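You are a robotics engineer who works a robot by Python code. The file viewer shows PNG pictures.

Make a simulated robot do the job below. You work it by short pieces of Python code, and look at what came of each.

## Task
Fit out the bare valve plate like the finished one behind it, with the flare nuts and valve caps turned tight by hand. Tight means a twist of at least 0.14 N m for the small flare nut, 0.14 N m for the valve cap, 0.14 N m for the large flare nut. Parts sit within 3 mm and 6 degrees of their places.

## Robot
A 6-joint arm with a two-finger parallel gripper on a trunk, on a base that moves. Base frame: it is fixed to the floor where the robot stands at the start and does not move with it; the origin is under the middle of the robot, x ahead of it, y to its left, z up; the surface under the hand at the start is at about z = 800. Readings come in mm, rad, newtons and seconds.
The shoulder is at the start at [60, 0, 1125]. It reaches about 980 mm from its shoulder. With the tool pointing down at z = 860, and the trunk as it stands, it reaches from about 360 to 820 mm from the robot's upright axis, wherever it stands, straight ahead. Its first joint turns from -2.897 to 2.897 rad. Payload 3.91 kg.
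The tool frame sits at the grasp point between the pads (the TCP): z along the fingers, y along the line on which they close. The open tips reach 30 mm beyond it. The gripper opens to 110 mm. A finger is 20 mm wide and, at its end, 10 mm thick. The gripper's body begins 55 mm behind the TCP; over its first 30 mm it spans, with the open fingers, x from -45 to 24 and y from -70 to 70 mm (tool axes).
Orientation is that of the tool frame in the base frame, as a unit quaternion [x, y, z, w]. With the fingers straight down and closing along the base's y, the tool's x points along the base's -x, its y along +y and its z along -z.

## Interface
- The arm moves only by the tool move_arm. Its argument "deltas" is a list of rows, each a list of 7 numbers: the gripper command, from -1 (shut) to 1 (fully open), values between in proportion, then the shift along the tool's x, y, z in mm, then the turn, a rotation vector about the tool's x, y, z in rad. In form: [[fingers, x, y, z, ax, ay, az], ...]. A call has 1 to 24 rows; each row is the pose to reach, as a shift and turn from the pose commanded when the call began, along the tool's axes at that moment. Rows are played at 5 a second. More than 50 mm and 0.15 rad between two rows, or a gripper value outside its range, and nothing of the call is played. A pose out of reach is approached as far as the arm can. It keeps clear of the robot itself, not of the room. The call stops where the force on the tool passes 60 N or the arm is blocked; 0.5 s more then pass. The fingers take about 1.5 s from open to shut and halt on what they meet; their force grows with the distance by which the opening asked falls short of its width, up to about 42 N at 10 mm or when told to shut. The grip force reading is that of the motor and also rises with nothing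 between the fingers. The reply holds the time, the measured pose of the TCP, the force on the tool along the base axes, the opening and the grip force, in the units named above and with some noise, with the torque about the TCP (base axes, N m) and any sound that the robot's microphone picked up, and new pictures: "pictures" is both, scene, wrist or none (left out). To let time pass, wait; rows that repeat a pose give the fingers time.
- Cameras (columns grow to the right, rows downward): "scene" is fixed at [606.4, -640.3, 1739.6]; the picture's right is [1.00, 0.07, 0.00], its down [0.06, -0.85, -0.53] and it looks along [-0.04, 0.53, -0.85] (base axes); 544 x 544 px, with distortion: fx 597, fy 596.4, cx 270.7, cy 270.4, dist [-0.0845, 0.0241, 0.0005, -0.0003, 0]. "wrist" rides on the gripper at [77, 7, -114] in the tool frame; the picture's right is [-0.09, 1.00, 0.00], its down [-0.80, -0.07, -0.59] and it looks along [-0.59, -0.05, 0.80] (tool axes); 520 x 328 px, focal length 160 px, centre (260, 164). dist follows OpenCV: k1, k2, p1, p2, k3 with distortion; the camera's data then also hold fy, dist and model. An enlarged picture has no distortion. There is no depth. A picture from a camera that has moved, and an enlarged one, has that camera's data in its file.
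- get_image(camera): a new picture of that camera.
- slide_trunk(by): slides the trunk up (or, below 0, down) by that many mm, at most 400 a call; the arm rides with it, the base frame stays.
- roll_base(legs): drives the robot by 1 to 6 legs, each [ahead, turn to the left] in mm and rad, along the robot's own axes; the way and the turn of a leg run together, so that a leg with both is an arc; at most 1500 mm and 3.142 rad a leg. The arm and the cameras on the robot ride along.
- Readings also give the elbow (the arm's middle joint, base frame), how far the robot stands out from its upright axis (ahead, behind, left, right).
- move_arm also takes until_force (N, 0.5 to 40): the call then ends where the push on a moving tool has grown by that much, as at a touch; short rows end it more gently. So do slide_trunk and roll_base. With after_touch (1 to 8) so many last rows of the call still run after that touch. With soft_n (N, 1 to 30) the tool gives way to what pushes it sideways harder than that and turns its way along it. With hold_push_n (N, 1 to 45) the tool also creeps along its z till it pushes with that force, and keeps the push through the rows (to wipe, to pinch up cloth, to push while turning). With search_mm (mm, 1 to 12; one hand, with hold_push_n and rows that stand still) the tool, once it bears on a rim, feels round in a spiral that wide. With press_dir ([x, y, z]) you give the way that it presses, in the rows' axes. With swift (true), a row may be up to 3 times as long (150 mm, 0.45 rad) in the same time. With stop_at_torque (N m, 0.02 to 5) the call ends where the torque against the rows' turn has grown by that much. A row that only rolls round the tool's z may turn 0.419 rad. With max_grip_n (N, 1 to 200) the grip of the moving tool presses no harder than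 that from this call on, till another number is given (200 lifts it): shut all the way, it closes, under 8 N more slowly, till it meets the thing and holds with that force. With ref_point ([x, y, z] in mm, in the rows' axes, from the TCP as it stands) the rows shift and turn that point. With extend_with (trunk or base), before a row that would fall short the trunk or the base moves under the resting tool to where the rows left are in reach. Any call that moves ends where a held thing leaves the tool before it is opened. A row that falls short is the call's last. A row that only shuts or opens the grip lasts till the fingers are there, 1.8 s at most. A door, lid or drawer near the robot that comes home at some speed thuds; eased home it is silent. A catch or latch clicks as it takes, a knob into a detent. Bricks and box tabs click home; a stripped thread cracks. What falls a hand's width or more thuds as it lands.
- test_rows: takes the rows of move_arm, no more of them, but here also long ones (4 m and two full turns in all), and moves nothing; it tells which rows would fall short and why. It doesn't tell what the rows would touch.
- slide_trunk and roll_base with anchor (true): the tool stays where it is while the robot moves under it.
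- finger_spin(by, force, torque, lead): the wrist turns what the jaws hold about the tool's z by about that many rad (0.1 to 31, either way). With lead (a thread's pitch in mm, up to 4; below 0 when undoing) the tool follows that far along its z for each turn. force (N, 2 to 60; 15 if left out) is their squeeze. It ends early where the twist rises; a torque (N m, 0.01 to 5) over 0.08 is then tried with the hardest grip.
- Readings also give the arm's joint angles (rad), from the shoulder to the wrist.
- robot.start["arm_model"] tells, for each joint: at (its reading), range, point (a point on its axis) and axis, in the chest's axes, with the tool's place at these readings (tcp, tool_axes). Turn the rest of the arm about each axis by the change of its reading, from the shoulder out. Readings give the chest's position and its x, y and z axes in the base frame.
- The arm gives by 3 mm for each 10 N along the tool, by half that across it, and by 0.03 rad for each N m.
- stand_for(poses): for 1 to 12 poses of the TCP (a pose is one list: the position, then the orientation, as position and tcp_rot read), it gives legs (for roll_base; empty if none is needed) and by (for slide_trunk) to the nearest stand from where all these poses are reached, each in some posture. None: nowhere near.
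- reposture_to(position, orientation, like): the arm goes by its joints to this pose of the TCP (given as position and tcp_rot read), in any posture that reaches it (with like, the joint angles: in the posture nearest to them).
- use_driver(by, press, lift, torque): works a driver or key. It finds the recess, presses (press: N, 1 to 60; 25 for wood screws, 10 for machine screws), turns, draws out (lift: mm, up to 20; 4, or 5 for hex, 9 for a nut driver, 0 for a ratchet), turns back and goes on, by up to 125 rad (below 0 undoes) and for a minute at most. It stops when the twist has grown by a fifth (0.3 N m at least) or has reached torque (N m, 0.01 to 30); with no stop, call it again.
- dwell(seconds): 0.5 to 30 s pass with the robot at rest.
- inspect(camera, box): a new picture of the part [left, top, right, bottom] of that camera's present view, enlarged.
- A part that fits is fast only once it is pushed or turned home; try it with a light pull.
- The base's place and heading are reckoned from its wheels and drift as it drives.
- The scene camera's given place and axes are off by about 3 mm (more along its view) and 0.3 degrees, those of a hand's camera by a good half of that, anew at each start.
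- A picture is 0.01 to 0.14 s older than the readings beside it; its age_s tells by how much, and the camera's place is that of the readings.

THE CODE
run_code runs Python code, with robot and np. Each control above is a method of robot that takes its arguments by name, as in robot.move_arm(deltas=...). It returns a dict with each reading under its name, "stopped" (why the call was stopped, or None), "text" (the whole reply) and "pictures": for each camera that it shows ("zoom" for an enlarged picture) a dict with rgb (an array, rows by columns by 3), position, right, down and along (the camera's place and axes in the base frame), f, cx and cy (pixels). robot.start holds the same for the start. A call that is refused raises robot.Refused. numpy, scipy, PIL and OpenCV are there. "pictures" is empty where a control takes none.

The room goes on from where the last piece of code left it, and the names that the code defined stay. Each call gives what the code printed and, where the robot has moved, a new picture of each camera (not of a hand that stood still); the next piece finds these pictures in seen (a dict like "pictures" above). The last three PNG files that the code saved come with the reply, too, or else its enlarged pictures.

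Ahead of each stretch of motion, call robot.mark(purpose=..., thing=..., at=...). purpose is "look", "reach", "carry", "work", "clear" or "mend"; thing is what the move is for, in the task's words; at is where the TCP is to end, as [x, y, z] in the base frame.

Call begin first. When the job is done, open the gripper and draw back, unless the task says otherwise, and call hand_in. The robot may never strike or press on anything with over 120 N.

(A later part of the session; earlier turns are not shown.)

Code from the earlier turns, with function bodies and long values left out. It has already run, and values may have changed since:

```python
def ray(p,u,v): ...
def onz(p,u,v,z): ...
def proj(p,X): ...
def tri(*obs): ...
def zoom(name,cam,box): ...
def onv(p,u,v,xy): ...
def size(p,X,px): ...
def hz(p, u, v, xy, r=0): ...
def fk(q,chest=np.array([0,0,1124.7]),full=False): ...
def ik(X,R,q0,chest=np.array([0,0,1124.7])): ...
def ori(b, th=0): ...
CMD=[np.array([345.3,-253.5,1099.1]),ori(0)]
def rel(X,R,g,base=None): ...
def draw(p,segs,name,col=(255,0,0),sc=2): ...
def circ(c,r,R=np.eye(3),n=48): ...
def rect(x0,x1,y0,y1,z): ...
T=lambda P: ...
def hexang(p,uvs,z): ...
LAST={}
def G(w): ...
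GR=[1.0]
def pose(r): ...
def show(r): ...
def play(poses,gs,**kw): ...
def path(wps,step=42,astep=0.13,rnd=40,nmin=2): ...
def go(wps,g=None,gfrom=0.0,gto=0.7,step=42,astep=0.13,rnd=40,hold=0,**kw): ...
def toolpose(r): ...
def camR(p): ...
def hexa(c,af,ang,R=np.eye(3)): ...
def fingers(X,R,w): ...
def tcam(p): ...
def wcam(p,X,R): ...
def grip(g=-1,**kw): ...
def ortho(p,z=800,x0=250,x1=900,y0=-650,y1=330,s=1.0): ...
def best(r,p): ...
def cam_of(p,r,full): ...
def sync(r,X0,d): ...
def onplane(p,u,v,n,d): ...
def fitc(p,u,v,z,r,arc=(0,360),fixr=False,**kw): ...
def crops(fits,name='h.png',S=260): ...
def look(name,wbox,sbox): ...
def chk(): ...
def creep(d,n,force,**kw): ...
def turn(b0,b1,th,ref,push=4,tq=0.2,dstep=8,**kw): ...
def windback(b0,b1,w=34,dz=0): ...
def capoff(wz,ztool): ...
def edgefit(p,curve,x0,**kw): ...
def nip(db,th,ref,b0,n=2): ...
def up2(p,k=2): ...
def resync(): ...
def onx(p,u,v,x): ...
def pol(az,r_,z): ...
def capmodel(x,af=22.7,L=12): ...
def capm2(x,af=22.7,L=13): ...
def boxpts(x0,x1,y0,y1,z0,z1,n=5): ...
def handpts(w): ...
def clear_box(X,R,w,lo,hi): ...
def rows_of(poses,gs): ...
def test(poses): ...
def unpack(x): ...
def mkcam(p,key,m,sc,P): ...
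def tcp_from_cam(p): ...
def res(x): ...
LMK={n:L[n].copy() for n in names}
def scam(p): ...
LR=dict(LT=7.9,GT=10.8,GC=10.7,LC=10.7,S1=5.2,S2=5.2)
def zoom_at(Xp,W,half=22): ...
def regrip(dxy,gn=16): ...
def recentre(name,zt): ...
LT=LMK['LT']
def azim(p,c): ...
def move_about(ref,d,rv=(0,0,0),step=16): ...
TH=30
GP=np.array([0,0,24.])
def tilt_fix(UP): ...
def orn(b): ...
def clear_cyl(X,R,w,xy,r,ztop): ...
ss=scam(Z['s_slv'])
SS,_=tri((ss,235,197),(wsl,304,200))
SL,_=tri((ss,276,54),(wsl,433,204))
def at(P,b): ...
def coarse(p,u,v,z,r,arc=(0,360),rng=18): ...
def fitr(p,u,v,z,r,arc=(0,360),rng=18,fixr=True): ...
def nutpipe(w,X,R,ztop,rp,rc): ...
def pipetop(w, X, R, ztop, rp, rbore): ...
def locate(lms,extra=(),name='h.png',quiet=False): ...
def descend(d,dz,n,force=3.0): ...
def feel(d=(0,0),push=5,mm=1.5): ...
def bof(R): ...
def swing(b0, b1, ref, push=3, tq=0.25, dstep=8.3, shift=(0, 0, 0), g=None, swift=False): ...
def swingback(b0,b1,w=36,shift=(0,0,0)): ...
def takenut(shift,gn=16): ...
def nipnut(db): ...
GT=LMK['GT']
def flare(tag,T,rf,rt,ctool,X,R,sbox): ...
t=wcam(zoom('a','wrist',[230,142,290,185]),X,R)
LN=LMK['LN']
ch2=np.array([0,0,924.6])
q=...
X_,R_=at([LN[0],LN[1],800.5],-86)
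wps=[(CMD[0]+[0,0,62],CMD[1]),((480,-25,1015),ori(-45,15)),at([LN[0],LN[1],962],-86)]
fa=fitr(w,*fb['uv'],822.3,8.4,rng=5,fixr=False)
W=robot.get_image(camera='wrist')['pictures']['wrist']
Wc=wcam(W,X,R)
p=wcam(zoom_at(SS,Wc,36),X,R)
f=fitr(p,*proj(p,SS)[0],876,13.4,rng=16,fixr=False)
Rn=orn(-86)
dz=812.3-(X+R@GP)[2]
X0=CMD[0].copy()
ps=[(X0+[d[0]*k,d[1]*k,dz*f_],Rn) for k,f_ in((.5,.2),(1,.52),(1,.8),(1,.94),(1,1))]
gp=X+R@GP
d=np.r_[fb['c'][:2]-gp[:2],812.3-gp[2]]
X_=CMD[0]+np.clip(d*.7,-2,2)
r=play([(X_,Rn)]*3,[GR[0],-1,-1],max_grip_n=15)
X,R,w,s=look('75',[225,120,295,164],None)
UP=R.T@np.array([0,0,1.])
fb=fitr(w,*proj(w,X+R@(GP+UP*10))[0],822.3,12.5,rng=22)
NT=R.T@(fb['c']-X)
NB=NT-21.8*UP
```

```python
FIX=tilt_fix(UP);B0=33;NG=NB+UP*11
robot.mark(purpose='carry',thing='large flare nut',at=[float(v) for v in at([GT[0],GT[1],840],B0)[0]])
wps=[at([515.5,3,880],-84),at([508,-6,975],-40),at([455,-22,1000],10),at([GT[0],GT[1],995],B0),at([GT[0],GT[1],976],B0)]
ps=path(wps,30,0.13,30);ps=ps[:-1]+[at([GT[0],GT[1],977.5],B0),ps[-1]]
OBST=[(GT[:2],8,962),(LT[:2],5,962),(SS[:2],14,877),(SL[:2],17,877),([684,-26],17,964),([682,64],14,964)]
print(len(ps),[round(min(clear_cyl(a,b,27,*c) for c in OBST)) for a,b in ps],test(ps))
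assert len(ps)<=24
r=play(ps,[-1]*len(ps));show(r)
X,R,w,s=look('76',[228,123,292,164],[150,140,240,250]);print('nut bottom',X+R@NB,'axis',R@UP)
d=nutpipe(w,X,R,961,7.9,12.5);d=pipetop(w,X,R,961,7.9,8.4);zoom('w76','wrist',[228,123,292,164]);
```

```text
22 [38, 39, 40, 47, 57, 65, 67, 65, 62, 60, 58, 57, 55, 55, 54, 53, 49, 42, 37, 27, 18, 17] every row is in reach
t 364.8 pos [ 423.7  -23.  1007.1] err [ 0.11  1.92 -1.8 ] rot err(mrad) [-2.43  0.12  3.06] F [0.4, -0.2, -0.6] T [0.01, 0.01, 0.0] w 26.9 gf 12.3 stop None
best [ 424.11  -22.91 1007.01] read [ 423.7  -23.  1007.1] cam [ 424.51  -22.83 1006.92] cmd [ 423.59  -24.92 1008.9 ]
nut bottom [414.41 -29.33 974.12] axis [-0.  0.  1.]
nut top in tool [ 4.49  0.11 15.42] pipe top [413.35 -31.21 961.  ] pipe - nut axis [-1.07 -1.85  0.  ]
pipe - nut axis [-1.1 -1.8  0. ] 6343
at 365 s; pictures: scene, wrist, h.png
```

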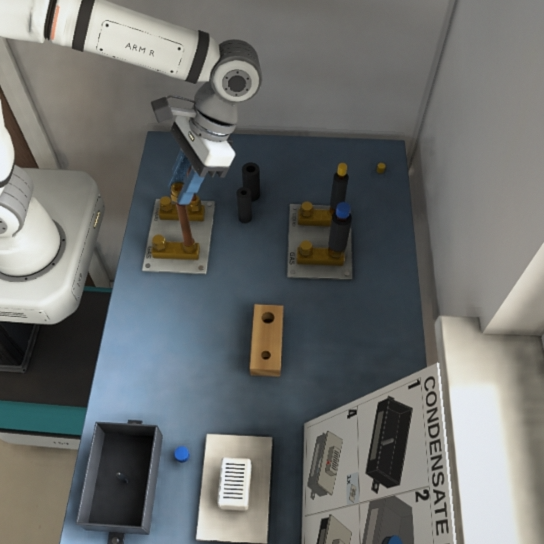

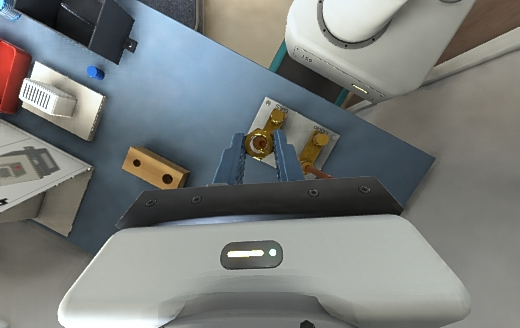

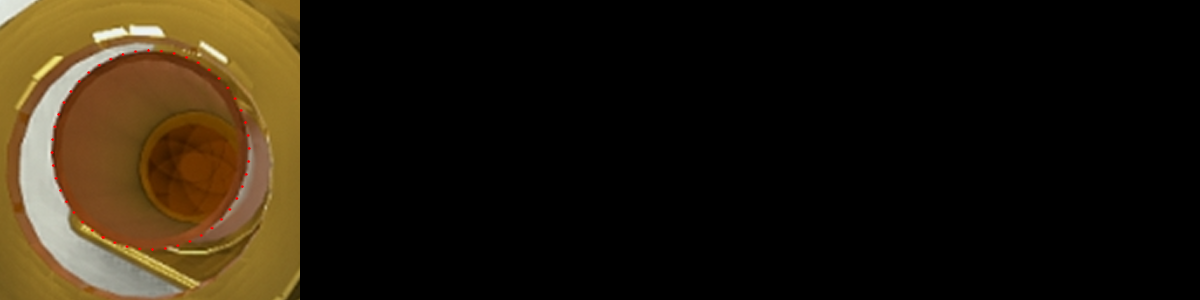

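```python
r=descend(d,24.5,7,force=2.5)
X,R,w,s=look('77',[228,123,292,164],None);print('nut bottom',X+R@NB,'axis',R@UP)
d=pipetop(w,X,R,961,7.9,8.4)
```

```text
t 366.5 pos [422.7 -25.1 982.1] err [ 0.21  1.62 -2.3 ] rot err(mrad) [-2.93 -0.03  1.21] F [0.1, 1.3, 0.1] T [-0.02, -0.03, 0.04] w 26.9 gf 12.4 stop None
best [423.91 -24.95 982.72] read [422.7 -25.1 982.1] cam [425.12 -24.79 983.34] cmd [422.49 -26.72 984.4 ]
nut bottom [414.24 -31.39 949.82] axis [-0.  0.  1.]
pipe - nut axis [-0.5  0.   0. ] 9382
at 367 s; pictures: scene, wrist, h.png
```

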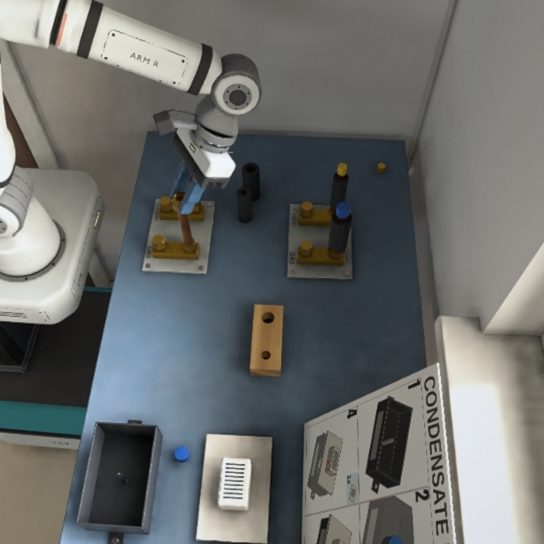

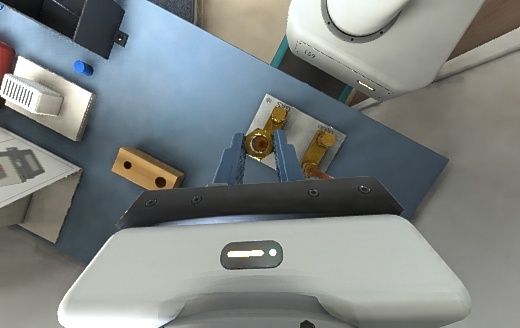

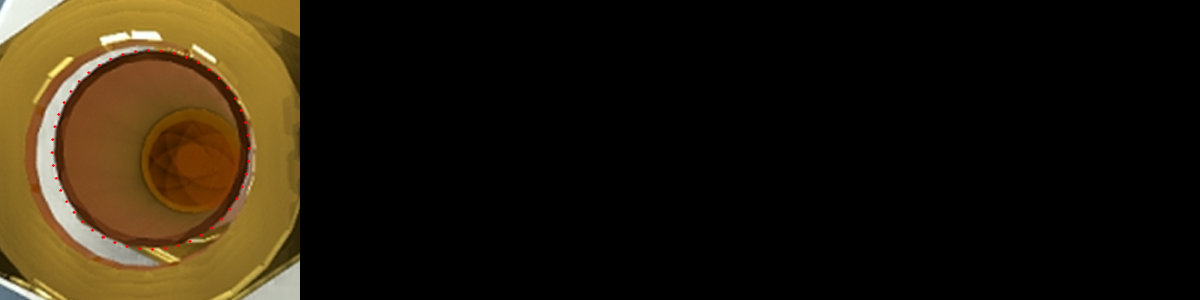

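```python
r=descend([-0.55,0],13,11,force=2.0)
X,R,w,s=look('78',[228,123,292,164],[150,150,240,260]);print('nut bottom',X+R@NB,'axis',R@UP)
```

```text
t 369.0 pos [423.5 -26.6 969.9] err [ 1.56  0.12 -1.5 ] rot err(mrad) [-2.93 -0.03  1.21] F [0.0, -0.7, -0.1] T [0.01, -0.02, -0.03] w 26.9 gf 13.0 stop None
best [423.98 -26.08 969.91] read [423.5 -26.6 969.9] cam [424.45 -25.56 969.92] cmd [421.94 -26.72 971.4 ]
nut bottom [414.26 -32.49 937.02] axis [-0.  0.  1.]
at 369 s; pictures: scene, wrist, 566_zoom.png, 567_zoom.png
```

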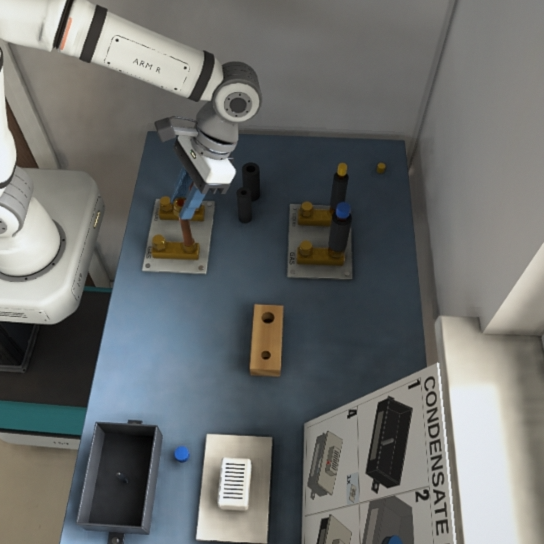

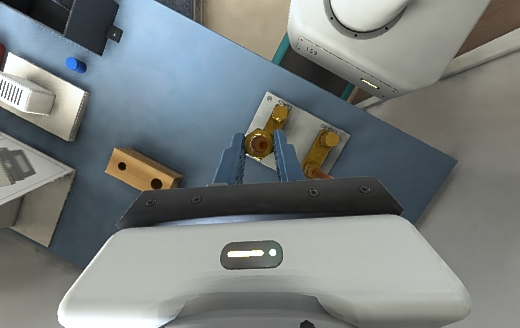

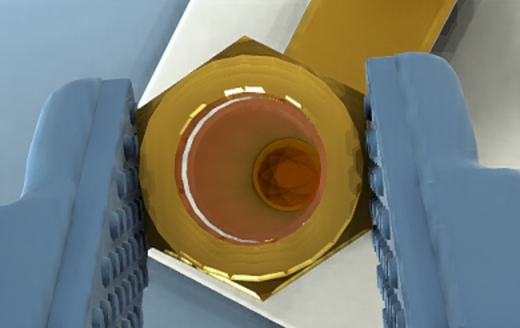

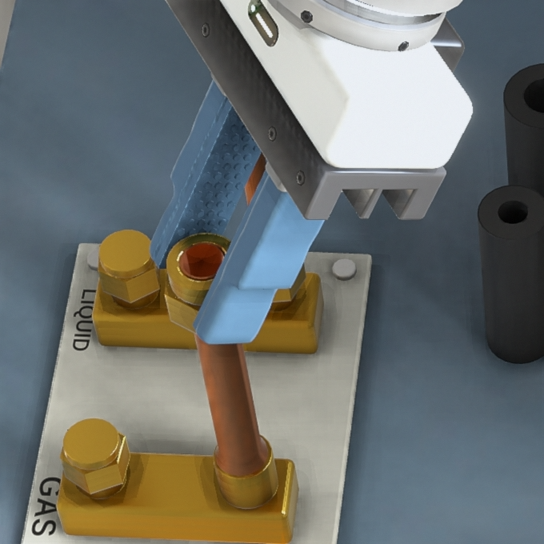

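```python
X,R=locate(['GC','LC','S1']);nb=X+R@NB;print('nut bottom',nb,nb-GT)
r=descend((GT-nb)*0.6,nb[2]-875,13)
X,R=locate(['GC','LC','S1']);nb=X+R@NB;print('nut bottom',nb,nb-GT,R@UP)
```

```text
GC [-0.24 -1.68  0.  ] 0.66
LC [ 0.1  -0.99  0.  ] 0.27
S1 [-0.52 -0.51  0.  ] 0.53
pose corr [ 0.19  1.25 -0.01  0.08 -0.31  2.93] res [ 2.3   1.2  -0.   -0.45 -1.85 -0.35]
nut bottom [414.48 -31.27 937.01] [ 0.65 -0.08 91.77]
t 372.0 pos [423.8 -25.8 907.3] err [ 2.25  0.87 -2.1 ] rot err(mrad) [-4.28 -0.43  3.56] F [0.2, -0.8, -0.9] T [0.0, 0.03, -0.03] w 26.9 gf 12.2 stop None
GC [1.59 0.55 0.  ] 0.41
LC [1.32 0.08 0.  ] 0.42
S1 [0.66 0.92 0.  ] 0.45
pose corr [-0.95 -0.29  0.85 -0.29 -0.46  2.75] res [ 1.15 -2.42  0.18  0.53 -1.8   1.19]
nut bottom [413.49 -32.19 875.96] [-0.34 -1.   30.72] [-0.  0.  1.]
at 372 s; pictures: scene, wrist, h.png
```

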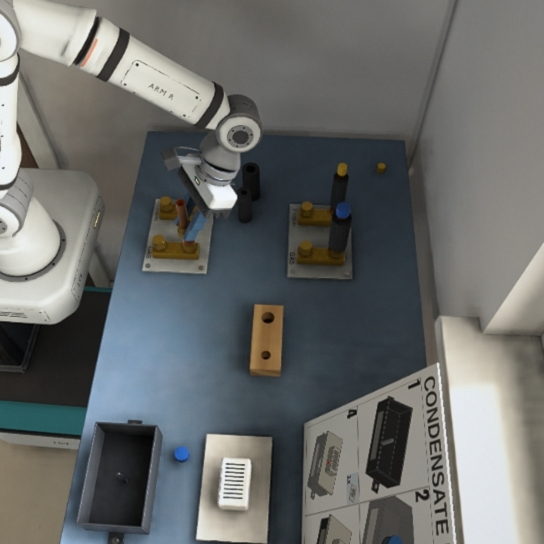

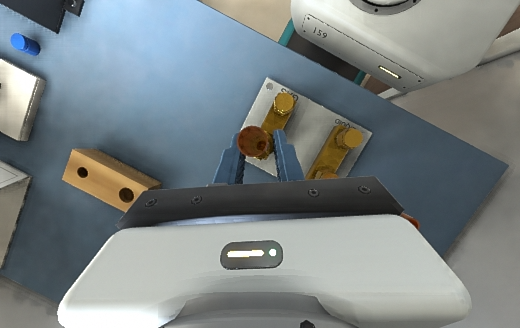

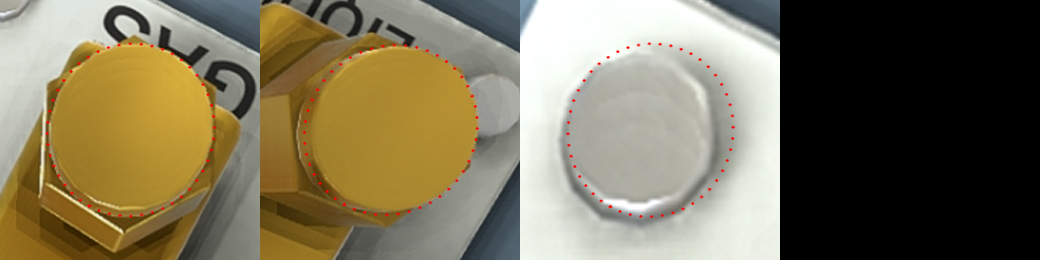

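```python
LR['GC']=LR['LC']=10.45
r=descend([0.3,0.85],27,8)
X,R=locate(['GC','LC']);nb=X+R@NB;print('nut bottom',nb,nb-GT,R@UP)
s=scam(zoom('s79','scene',[168,215,213,260]))
draw(s,[hexa(nb,27,33),circ(GT,10.8),np.array([GT,GT+[0,0,60]])],'A.png',sc=2);
```

```text
t 374.0 pos [423.4 -24.1 883. ] err [1.55 1.72 0.6 ] rot err(mrad) [-4.23 -2.43  1.86] F [0.6, 0.2, -1.1] T [-0.01, 0.01, -0.02] w 26.9 gf 12.5 stop None
GC [-0.45 -0.71  0.  ] 0.27
LC [-0.5  -0.09  0.  ] 0.17
pose corr [ 0.16  0.52 -0.81 -0.16 -0.34 -0.7 ] res [ 0.47  0.36 -0.33 -0.26]
nut bottom [414.1  -30.26 848.96] [0.27 0.93 3.72] [-0.  0.  1.]
at 374 s; pictures: scene, wrist, h.png, A.png
```

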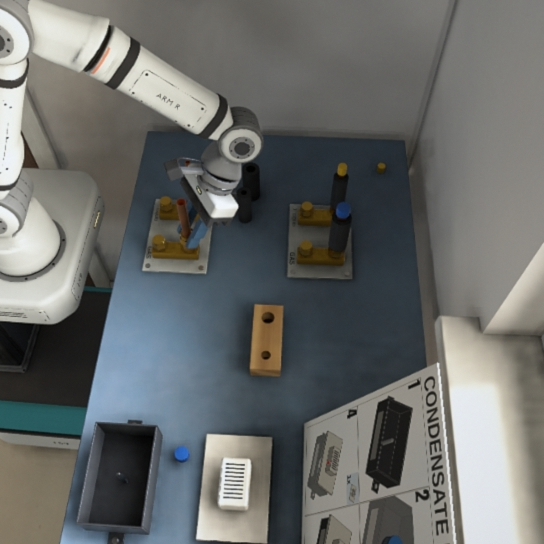

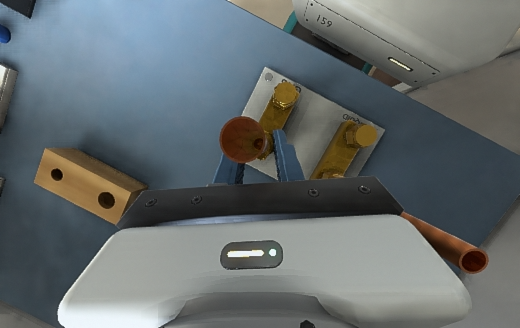

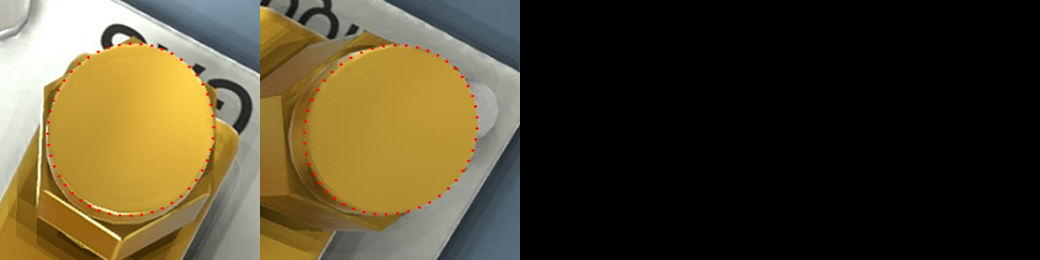

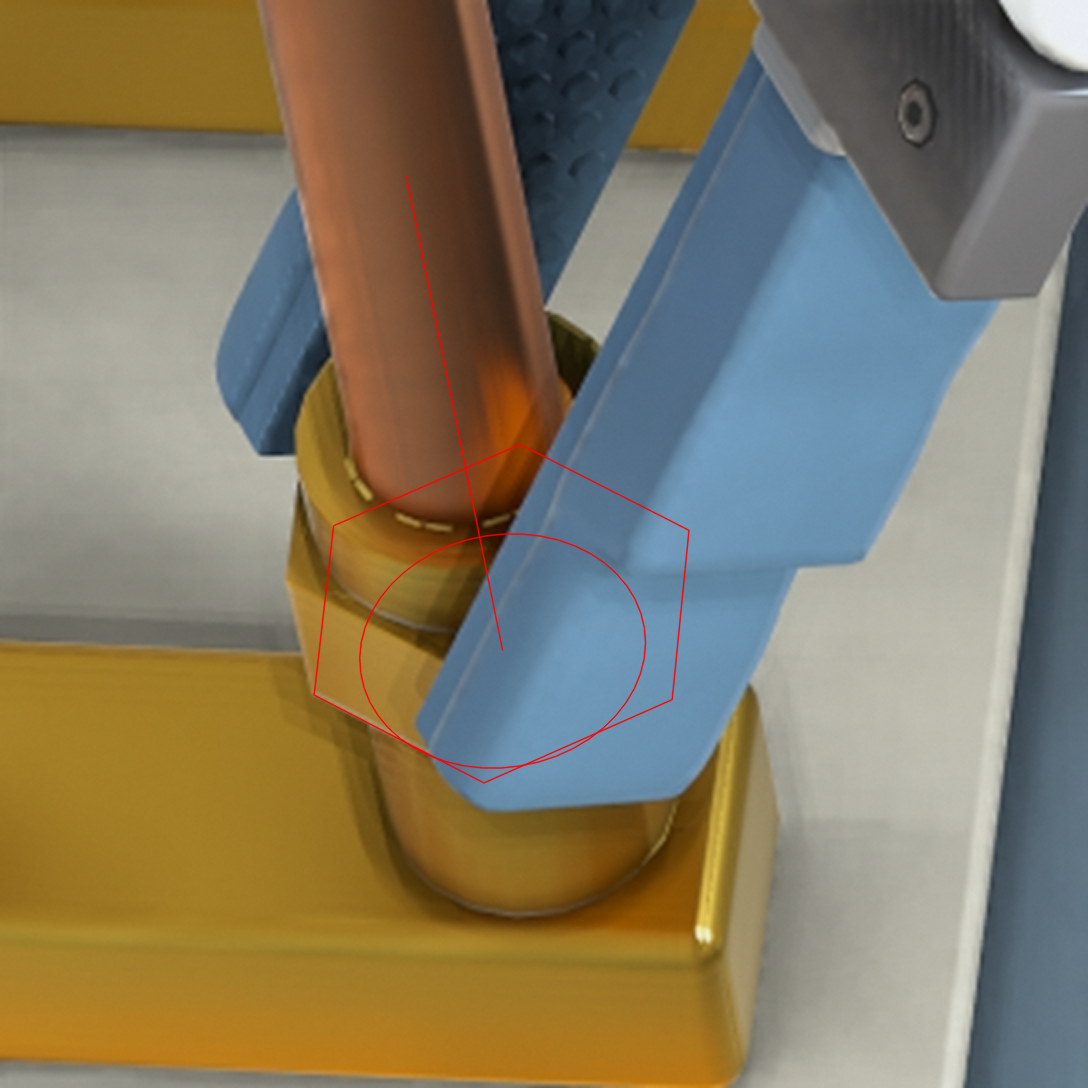

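```python
r=descend([-0.15,-0.85],14,14,force=4.0)
X,R=locate(['GC','LC']);nb=X+R@NB;print('nut bottom',nb,nb-GT,R@UP)
s=scam(zoom('s80','scene',[168,215,213,260]))
draw(s,[hexa(nb,27,33),circ(GT,10.8),np.array([GT,GT+[0,0,60]])],'A.png',sc=1);
```

```text
t 376.2 pos [423.  -24.3 876.2] err [1.3  2.37 0.  ] rot err(mrad) [-4.23 -2.43  1.86] F [0.6, 0.6, -1.0] T [0.05, -0.05, -0.01] w 26.9 gf 12.9 stop stopped in row 8: the force on the tool changed by as much as was asked; the commanded pose now lies on the row's line, as far along as the tool got
GC [ 0.   -0.55  0.  ] 0.24
LC [-0.08 -0.26  0.  ] 0.23
pose corr [-0.12  0.43 -0.36 -0.09 -0.13 -0.87] res [ 0.32  0.15 -0.18 -0.13]
nut bottom [413.45 -31.48 843.16] [-0.38 -0.29 -2.08] [-0.  0.  1.]
at 376 s; pictures: scene, wrist, h.png, A.png
```

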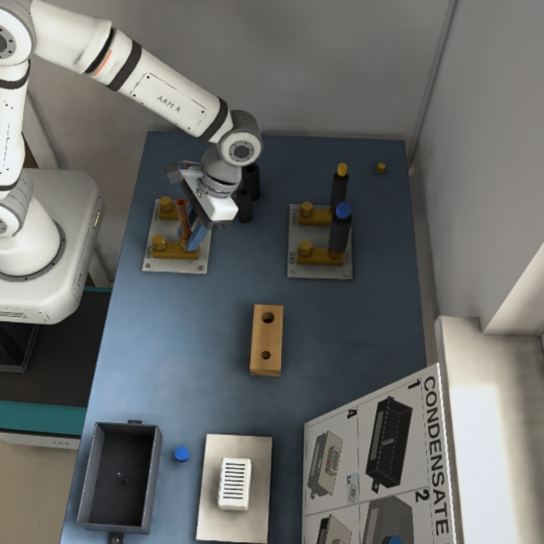

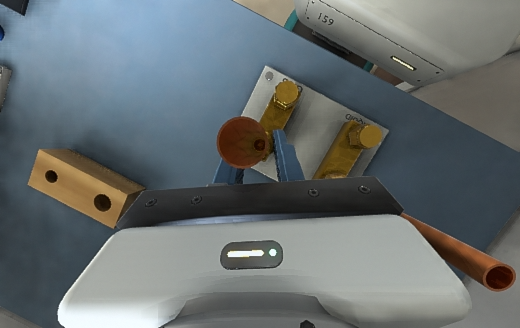

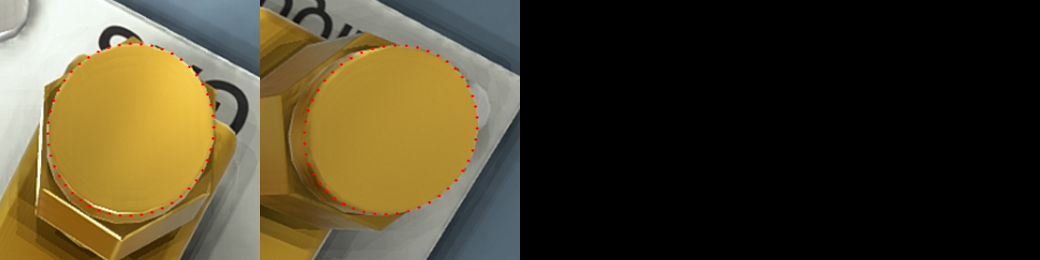

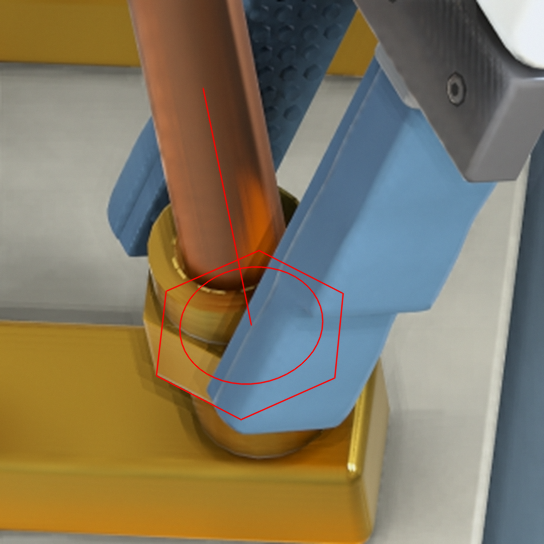

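```python
robot.mark(purpose='work',thing='large flare nut',at=[423,-25,868])
CMD[0],CMD[1]=X.copy(),R.copy()
print(test([at([GT[0],GT[1],z],b) for b,z in((0,841),(-40,841),(-80,841),(-120,841),(-147,841),(-147,833))]))
r,bb,Tz=swing(bof(R),-147,NG,push=4,tq=0.25,shift=(0.2,0.1,0));print(r['text'])
zoom('s81','scene',[140,190,230,280]);
```

```text
every row is in reach
t 381.1 pos [404.2 -37.1 871.8] err [ 0.33  0.51 -0.1 ] rot err(mrad) [ 3.39 -7.87 -7.8 ] F [3.9, 3.6, 1.9] T [0.01, -0.2, 0.01] w 26.9 gf 12.3 stop None
  b -147.4 axis pt [414.18 -30.83 850.  ] Tz -0.001 []
time_s: 381.1
position: [404.2, -37.1, 871.8]
tcp_rot: [0.926, 0.27, 0.252, -0.075]
wrist_force: [3.9, 3.6, 1.9]
ft_torque: [0.01, -0.2, 0.01]
grip_width: 26.9
grip_force: 12.3
joint angles: [0.353, -0.079, 0.0, 2.517, 0.892, 0.55, 1.48]
elbow: [68.9, -2.1, 1306.6]
joints allow a turn about the tool's z of: [1.396, -4.363]
trunk travel left (down, up): [-330.0, 280.0]
robot x, y, heading: [0.0, 1.5, 0.002]
stands out: [437.0, 260.0, 263.0, 263.0]
chest position: [0.9, 0.3, 904.6]
chest axes: [[1.0, 0.0001, -0.0004], [-0.0001, 1.0, -0.0004], [0.0004, 0.0004, 1.0]]
at 381 s; pictures: scene, wrist, 593_zoom.png
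```

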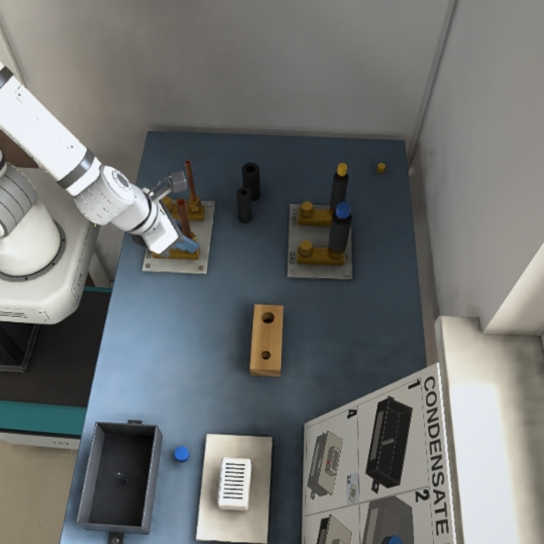

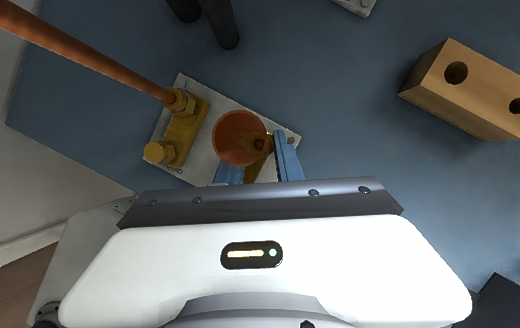

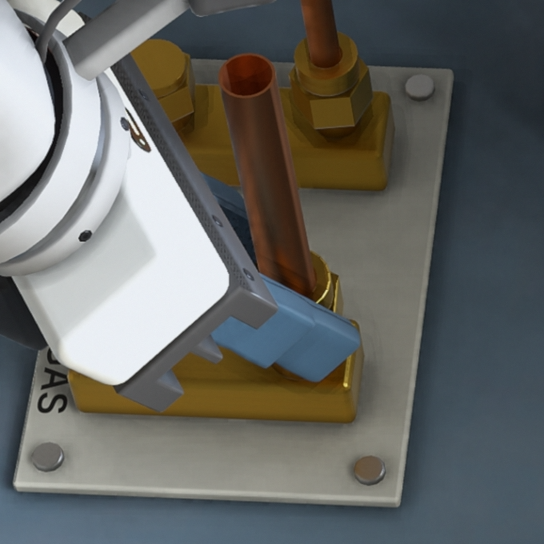

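```python
turned=180
def cycle(last=False):
    global turned,X,R
    r,bb,Tz=swingback(-147,33,w=40,shift=(0,0,0.6))
    X,R=locate(['GC','LC'],quiet=True);nb=X+R@NB;zn=840.4-turned/240;print('hand nut-bottom point',nb-GT,'expected nut z',round(zn,2))
    s=scam(zoom('s82','scene',[168,215,213,260]));draw(s,[hexa([GT[0],GT[1],zn],27,33),np.array([GT,GT+[0,0,60]])],'A.png',sc=1.5)
    return np.clip(np.r_[(GT-nb)[:2]*.7,zn-0.3-nb[2]],-1.5,1.5)
sh=cycle()
takenut(sh);r,bb,Tz=swing(33,-147,NG,tq=0.22)
if not r['stopped']: turned+=180;sh=cycle()
```

```text
t 386.9 pos [422.2 -24.  871.1] err [-1.19  1.07 -1.4 ] rot err(mrad) [-2.93 -0.03  1.21] F [-1.0, -0.5, 0.4] T [-0.01, 0.02, -0.02] w 39.6 gf 0.1 stop None
  b 33.1 axis pt [412.45 -30.34 849.22] Tz -0.019 []
pose corr [ 0.18 -0.53 -0.1  -0.15 -0.06  0.32] res [-0.09 -0.09 -0.07  0.06]
hand nut-bottom point [-0.66  0.1  -6.41] expected nut z 839.65
t 388.1 pos [422.2 -24.5 870.7] err [-1.65  0.64 -2.32] rot err(mrad) [ 2.63  1.61 -0.28] F [0.0, -0.4, 0.1] T [0.01, 0.04, -0.04] w 26.4 gf 12.9 stop None
t 393.0 pos [404.2 -37.3 869.9] err [-0.13  0.38 -0.04] rot err(mrad) [ 2.61 -2.07 -3.14] F [4.7, 5.2, 3.0] T [-0.01, -0.2, 0.02] w 26.9 gf 16.3 stop None
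  b -147.2 axis pt [414.02 -31.01 848.03] Tz -0.002 []
t 399.1 pos [424.1 -25.2 869.8] err [ 0.25 -0.06 -0.74] rot err(mrad) [-4.52  3.52 -0.94] F [-0.5, 0.0, 0.2] T [-0.01, 0.02, -0.02] w 40.3 gf 0.1 stop None
  b 32.9 axis pt [414.26 -31.56 847.96] Tz -0.017 []
pose corr [-0.35  0.09 -0.26 -0.16 -0.07 -0.22] res [ 0.25  0.02 -0.17 -0.11]
hand nut-bottom point [ 0.6  -0.68 -8.15] expected nut z 838.9
at 399 s; pictures: scene, wrist, h.png, A.png
```

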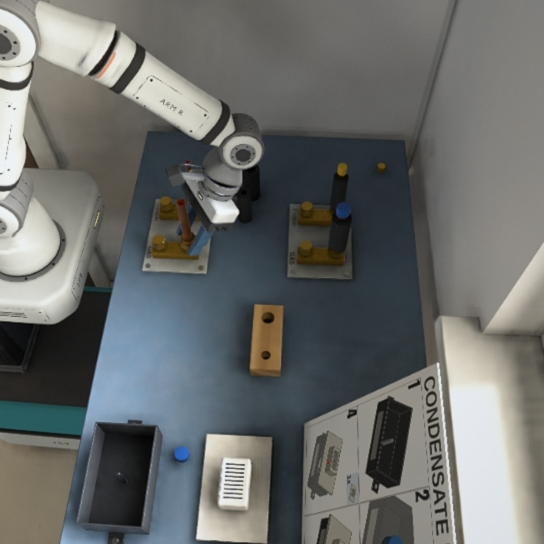

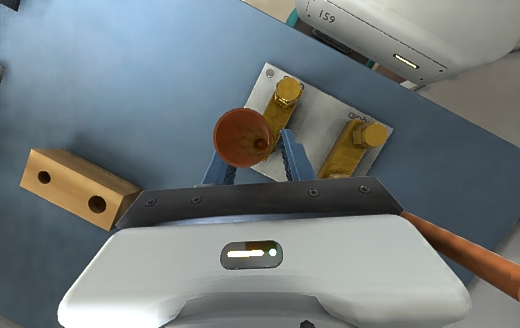

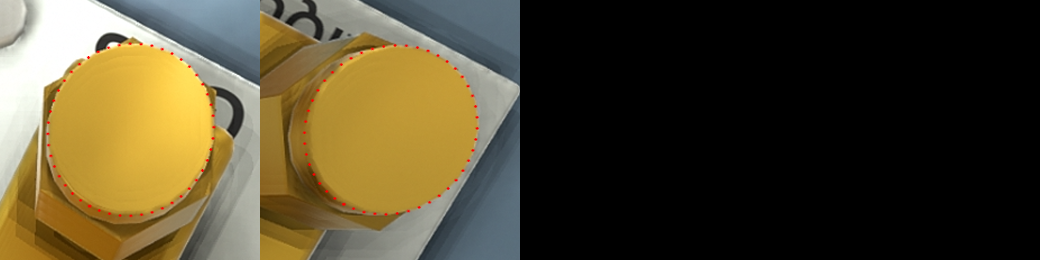

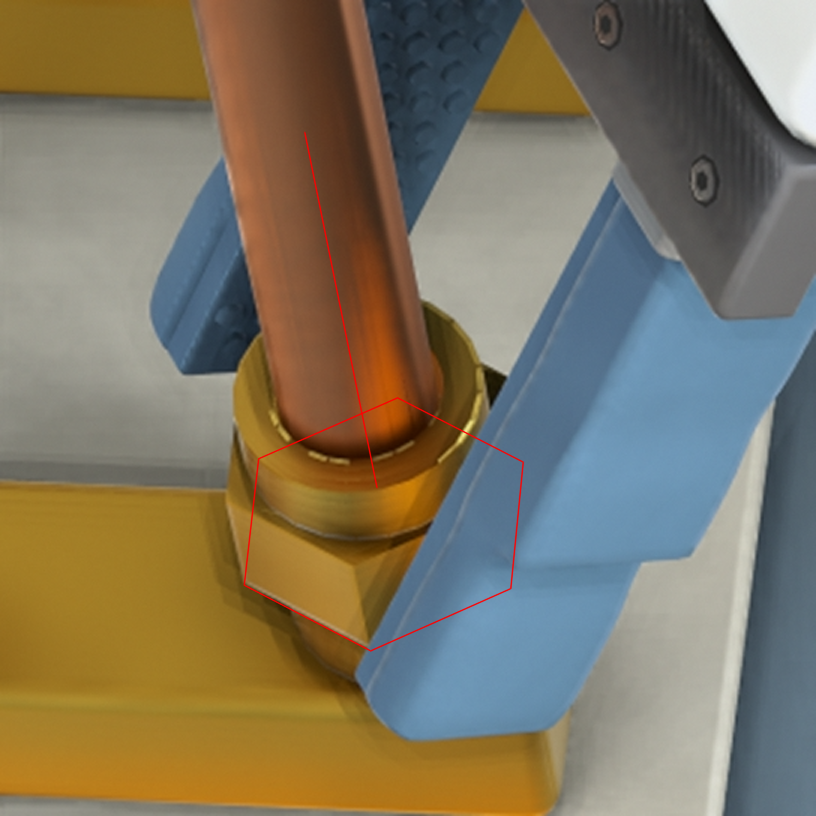

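```python
for k in range(5):
    takenut(sh,gn=16 if turned<900 else 20);r,bb,Tz=swing(33,-147,NG,tq=0.22 if turned<900 else 0.19)
    if r['stopped']: print('stopped after',turned+33-bb);break
    turned+=180
    if Tz>0.12: print('twist at end of stroke');break
    if turned>=1260: break
    sh=cycle()
print(turned,r['text'])
```

```text
t 400.5 pos [422.9 -26.2 870.2] err [-0.53 -1.53 -1.84] rot err(mrad) [ 2.08  3.46 -0.43] F [-1.0, -1.7, 1.2] T [0.12, 0.01, 0.0] w 26.9 gf 16.2 stop None
t 405.3 pos [406.1 -37.9 871.1] err [ 2.19 -0.7  -0.07] rot err(mrad) [ 7.36 -2.67 -4.16] F [3.8, 4.5, 1.3] T [0.04, -0.2, 0.04] w 26.8 gf 16.1 stop None
  b -147.2 axis pt [415.94 -31.51 849.27] Tz 0.02 []
t 411.1 pos [423.5 -26.7 868.4] err [ 0.07 -2.03 -3.37] rot err(mrad) [-1.07  0.52  0.71] F [-0.4, -0.3, -0.8] T [0.02, 0.0, -0.05] w 40.5 gf 0.1 stop None
  b 33.0 axis pt [413.73 -33.   846.51] Tz -0.05 []
pose corr [ 0.06 -0.15 -0.32 -0.53 -0.15 -7.53] res [ 0.35 -0.43 -0.4   0.41]
hand nut-bottom point [-0.19 -0.98 -8.73] expected nut z 838.15
t 412.5 pos [423.2 -25.6 870.6] err [-0.37 -1.62 -2.52] rot err(mrad) [-2.93 -0.03  1.21] F [2.9, 0.0, 1.0] T [-0.04, 0.08, -0.01] w 26.7 gf 15.9 stop None
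t 417.3 pos [404.5 -37.2 869.1] err [ 0.45 -0.68 -0.09] rot err(mrad) [ 4.72 -6.02  1.3 ] F [2.3, 2.2, 3.3] T [-0.03, -0.19, 0.01] w 26.6 gf 15.2 stop None
  b -146.9 axis pt [414.38 -30.82 847.29] Tz 0.003 []
t 423.3 pos [423.5 -25.1 866.9] err [-0.07 -1.12 -2.89] rot err(mrad) [ 2.08  3.46 -0.43] F [0.2, -0.5, -0.5] T [-0.01, -0.05, -0.01] w 40.7 gf 0.2 stop None
  b 33.0 axis pt [413.66 -31.32 845.02] Tz -0.016 []
pose corr [-0.14  0.29 -0.15 -0.3  -0.05 -5.87] res [ 0.35 -0.27 -0.26  0.28]
hand nut-bottom point [ -0.29   0.7  -10.39] expected nut z 837.4
t 424.6 pos [423.2 -24.9 869. ] err [-0.57 -0.43 -2.29] rot err(mrad) [3.13 1.76 1.58] F [2.9, -0.1, 0.3] T [-0.01, -0.02, -0.02] w 26.6 gf 15.8 stop None
t 429.5 pos [404.8 -36.4 868.6] err [ 0.55  0.61 -0.06] rot err(mrad) [ 3.16 -3.92 -3.29] F [4.7, 1.7, 2.0] T [-0.01, -0.24, 0.02] w 26.6 gf 16.0 stop None
  b -147.2 axis pt [414.67 -30.09 846.76] Tz 0.033 []
t 435.5 pos [423.2 -24.4 867.2] err [-0.57  0.07 -2.06] rot err(mrad) [ 1.04  5.17 -2.43] F [-0.6, 0.5, -0.8] T [0.01, 0.01, -0.03] w 40.5 gf 0.2 stop None
  b 32.9 axis pt [413.31 -30.62 845.34] Tz -0.021 []
pose corr [ 0.39 -0.08 -0.25 -0.36 -0.15 -5.64] res [ 0.18 -0.28 -0.26  0.36]
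hand nut-bottom point [ -0.13   0.43 -10.69] expected nut z 836.65
t 437.2 pos [423.4 -25.7 868.7] err [-0.46 -0.93 -2.06] rot err(mrad) [ 2.89  5.71 -2.93] F [-0.1, 0.8, 0.5] T [0.0, -0.02, 0.0] w 26.4 gf 20.3 stop None
t 442.0 pos [405.  -37.3 868.4] err [ 0.66  0.01 -0.13] rot err(mrad) [ 5.32 -9.87  2.85] F [5.1, 6.2, 6.7] T [-0.03, -0.17, 0.03] w 26.4 gf 20.6 stop None
  b -146.8 axis pt [414.96 -30.89 846.63] Tz 0.001 []
t 448.2 pos [424.1 -24.6 866.6] err [ 0.24  0.17 -2.53] rot err(mrad) [0.18 4.92 1.77] F [0.1, 0.2, 0.0] T [0.01, 0.01, 0.01] w 40.5 gf 0.1 stop None
  b 33.1 axis pt [414.24 -30.88 844.75] Tz 0.011 []
pose corr [ 0.03 -0.24 -1.28 -0.76 -0.43 -3.97] res [ 0.57 -0.11 -0.64  0.05]
hand nut-bottom point [ -0.19  -0.09 -12.25] expected nut z 835.9
t 449.8 pos [422.7 -26.2 867.6] err [-1.29 -1.49 -3.03] rot err(mrad) [ 3.33 -0.74 -0.67] F [0.2, 3.3, -0.7] T [0.06, 0.07, -0.04] w 26.4 gf 20.7 stop None
t 454.7 pos [405.2 -37.7 866.1] err [ 0.73 -0.45 -0.12] rot err(mrad) [ 5.78 -8.28  7.75] F [5.4, 6.9, 2.6] T [0.05, -0.23, 0.19] w 26.4 gf 19.7 stop None
  b -146.6 axis pt [415.09 -31.23 844.32] Tz 0.157 []
twist at end of stroke
1260 time_s: 454.7
position: [405.2, -37.7, 866.1]
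tcp_rot: [0.924, 0.277, 0.252, -0.078]
wrist_force: [5.4, 6.9, 2.6]
ft_torque: [0.05, -0.23, 0.19]
grip_width: 26.4
grip_force: 19.7
joint angles: [0.358, -0.065, 0.0, 2.522, 0.927, 0.545, 1.428]
elbow: [70.0, -6.7, 1307.2]
joints allow a turn about the tool's z of: [1.571, -4.363]
trunk travel left (down, up): [-330.0, 280.0]
robot x, y, heading: [0.0, 1.5, 0.002]
stands out: [437.0, 260.0, 263.0, 263.0]
chest position: [1.0, 0.5, 904.6]
chest axes: [[1.0, 0.0001, -0.0004], [-0.0001, 1.0, -0.0006], [0.0004, 0.0006, 1.0]]
at 455 s; pictures: scene, wrist, h.png, A.png
```

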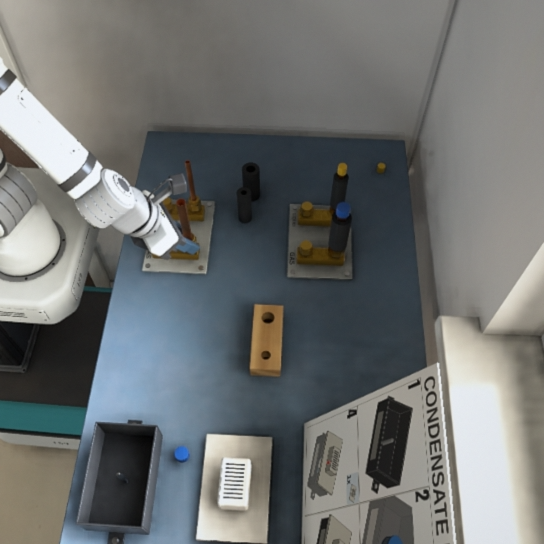

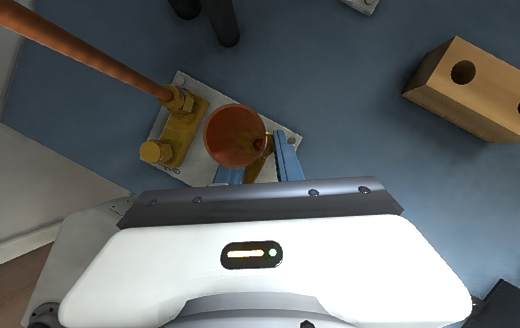

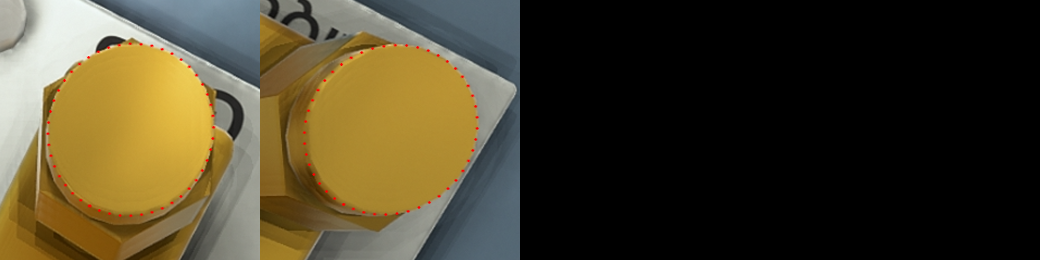

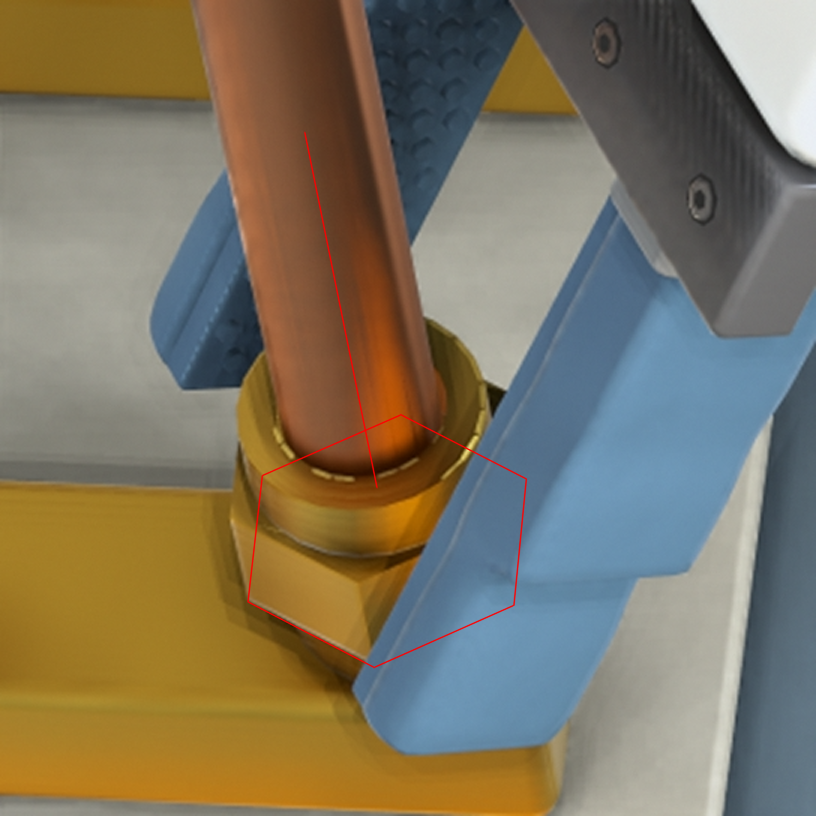

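```python
print(test([at(CMD[0]+CMD[1]@NB,b) for b in(-151,-155,-158)]))
b=-147
for i in range(3):
    r,b,Tz=swing(b,b-3.5,NG,push=0,tq=0,dstep=1.8,shift=(0.6,0.8,0.3) if i==0 else (0,0,0))
    if Tz>0.225: break
```

```text
every row is in reach
t 455.3 pos [404.5 -36.3 867.5] err [-0.21 -0.46  0.98] rot err(mrad) [ 4.97 -8.18  6.45] F [1.8, 1.6, 0.2] T [0.09, -0.17, 0.18] w 26.4 gf 19.9 stop None
  b -150.1 axis pt [414.77 -30.46 845.71] Tz 0.174 []
t 455.9 pos [404.2 -35.8 867.5] err [-0.18 -0.59  0.98] rot err(mrad) [ 3.3  -4.27  5.42] F [1.1, 3.3, 0.7] T [0.04, -0.17, 0.23] w 26.4 gf 19.8 stop None
  b -153.7 axis pt [414.72 -30.64 845.66] Tz 0.201 []
t 456.5 pos [403.4 -36.  866.9] err [-0.69 -1.43  0.38] rot err(mrad) [ 3.71 -4.91  9.31] F [2.4, 2.9, 3.2] T [-0.02, -0.09, 0.21] w 26.4 gf 20.7 stop None
  b -157.0 axis pt [414.2  -31.43 845.07] Tz 0.19 []
at 456 s; pictures: scene, wrist
```

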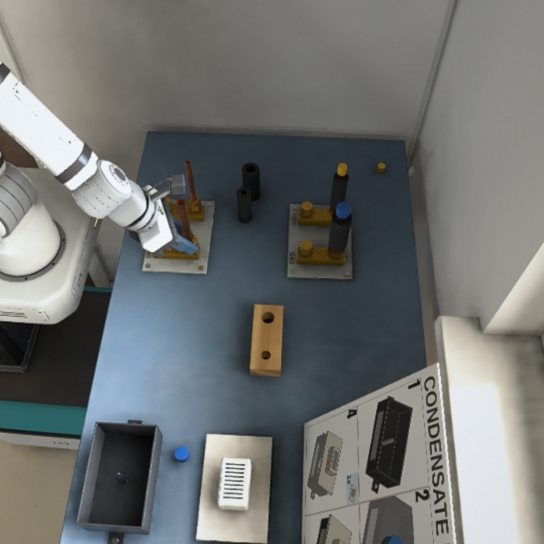

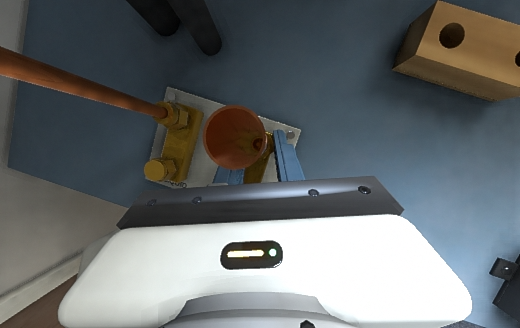

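```python
print(LAST['r']['joint angles'])
t=test([at(CMD[0]+CMD[1]@NB,b_) for b_ in(-160,-163,-166)]);print(t)
print([round(clear_cyl(*at(CMD[0]+CMD[1]@NB,b_),40,LMK['GC'][:2],13,850),1) for b_ in(-158,-166)])
if t.startswith('every'):
    r,b,Tz=swing(b,-165.5,NG,push=0,tq=0,dstep=2.7,shift=(0.3,0.4,0.4))
```

```text
[0.304, -0.099, 0.0, 2.559, 0.93, 0.428, 1.623]
would fall short: row 2, 3 (row 2: joint 3 at its end (1 is at the shoulder); short by 2.0 mm and 0.052 rad; the last pose is in reach with the trunk moved by -50.0 mm; with extend_with the robot looks for a place from which the rows are in reach)
[np.float64(21.4), np.float64(24.2)]
at 456 s; pictures: scene, wrist
```

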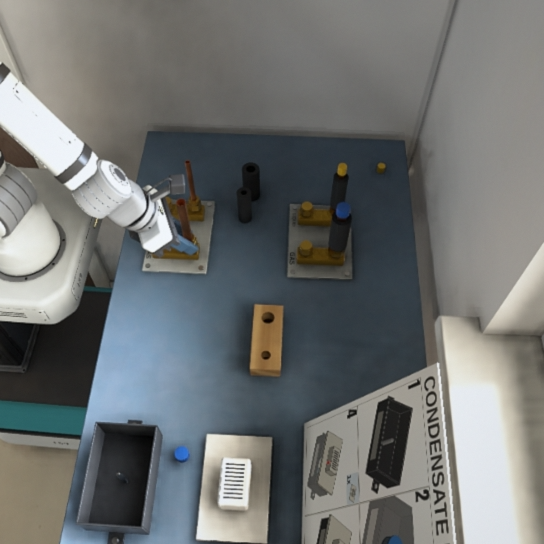

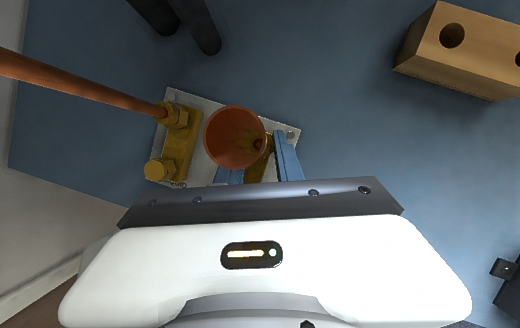

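```python
r,bb,Tz=swingback(b,-37,w=40,shift=(0,0,0.6))
X,R=locate(['GC'],quiet=True);nb=X+R@NB;print(nb-GT)
takenut(np.clip(np.r_[(GT-nb)[:2]*.7,834.8-nb[2]],-1.5,1.5),gn=20);b=-37
for i in range(3):
    r,b,Tz=swing(b,b-(8 if i==0 else 4),NG,push=0,tq=0,dstep=2.7)
    if Tz>0.225: break
```

```text
t 460.9 pos [423.3 -39.5 866.1] err [-0.76 -2.29 -1.02] rot err(mrad) [-2.97 -1.5   0.53] F [-0.5, -0.5, 1.2] T [0.0, -0.06, -0.03] w 40.7 gf 0.0 stop None
  b -37.0 axis pt [414.1  -32.54 844.16] Tz -0.038 []
pose corr [ 0.7   0.8  -0.3   0.06 -0.19 -2.05] res [ 0.31 -0.01]
[  0.76  -0.36 -11.81]
t 462.4 pos [422.8 -38.2 867.8] err [-0.73 -1.24 -0.69] rot err(mrad) [-1.14 -2.11  0.04] F [2.0, 0.2, 0.0] T [-0.01, 0.04, 0.05] w 26.5 gf 20.1 stop None
t 463.3 pos [421.4 -39.3 867.5] err [-1.06 -1.13 -0.99] rot err(mrad) [ 2.55 -2.57 14.94] F [3.4, 4.8, 0.4] T [0.1, -0.07, 0.42] w 26.7 gf 20.9 stop None
  b -44.1 axis pt [413.17 -31.12 845.6 ] Tz 0.487 []
at 463 s; pictures: scene, wrist, h.png
```

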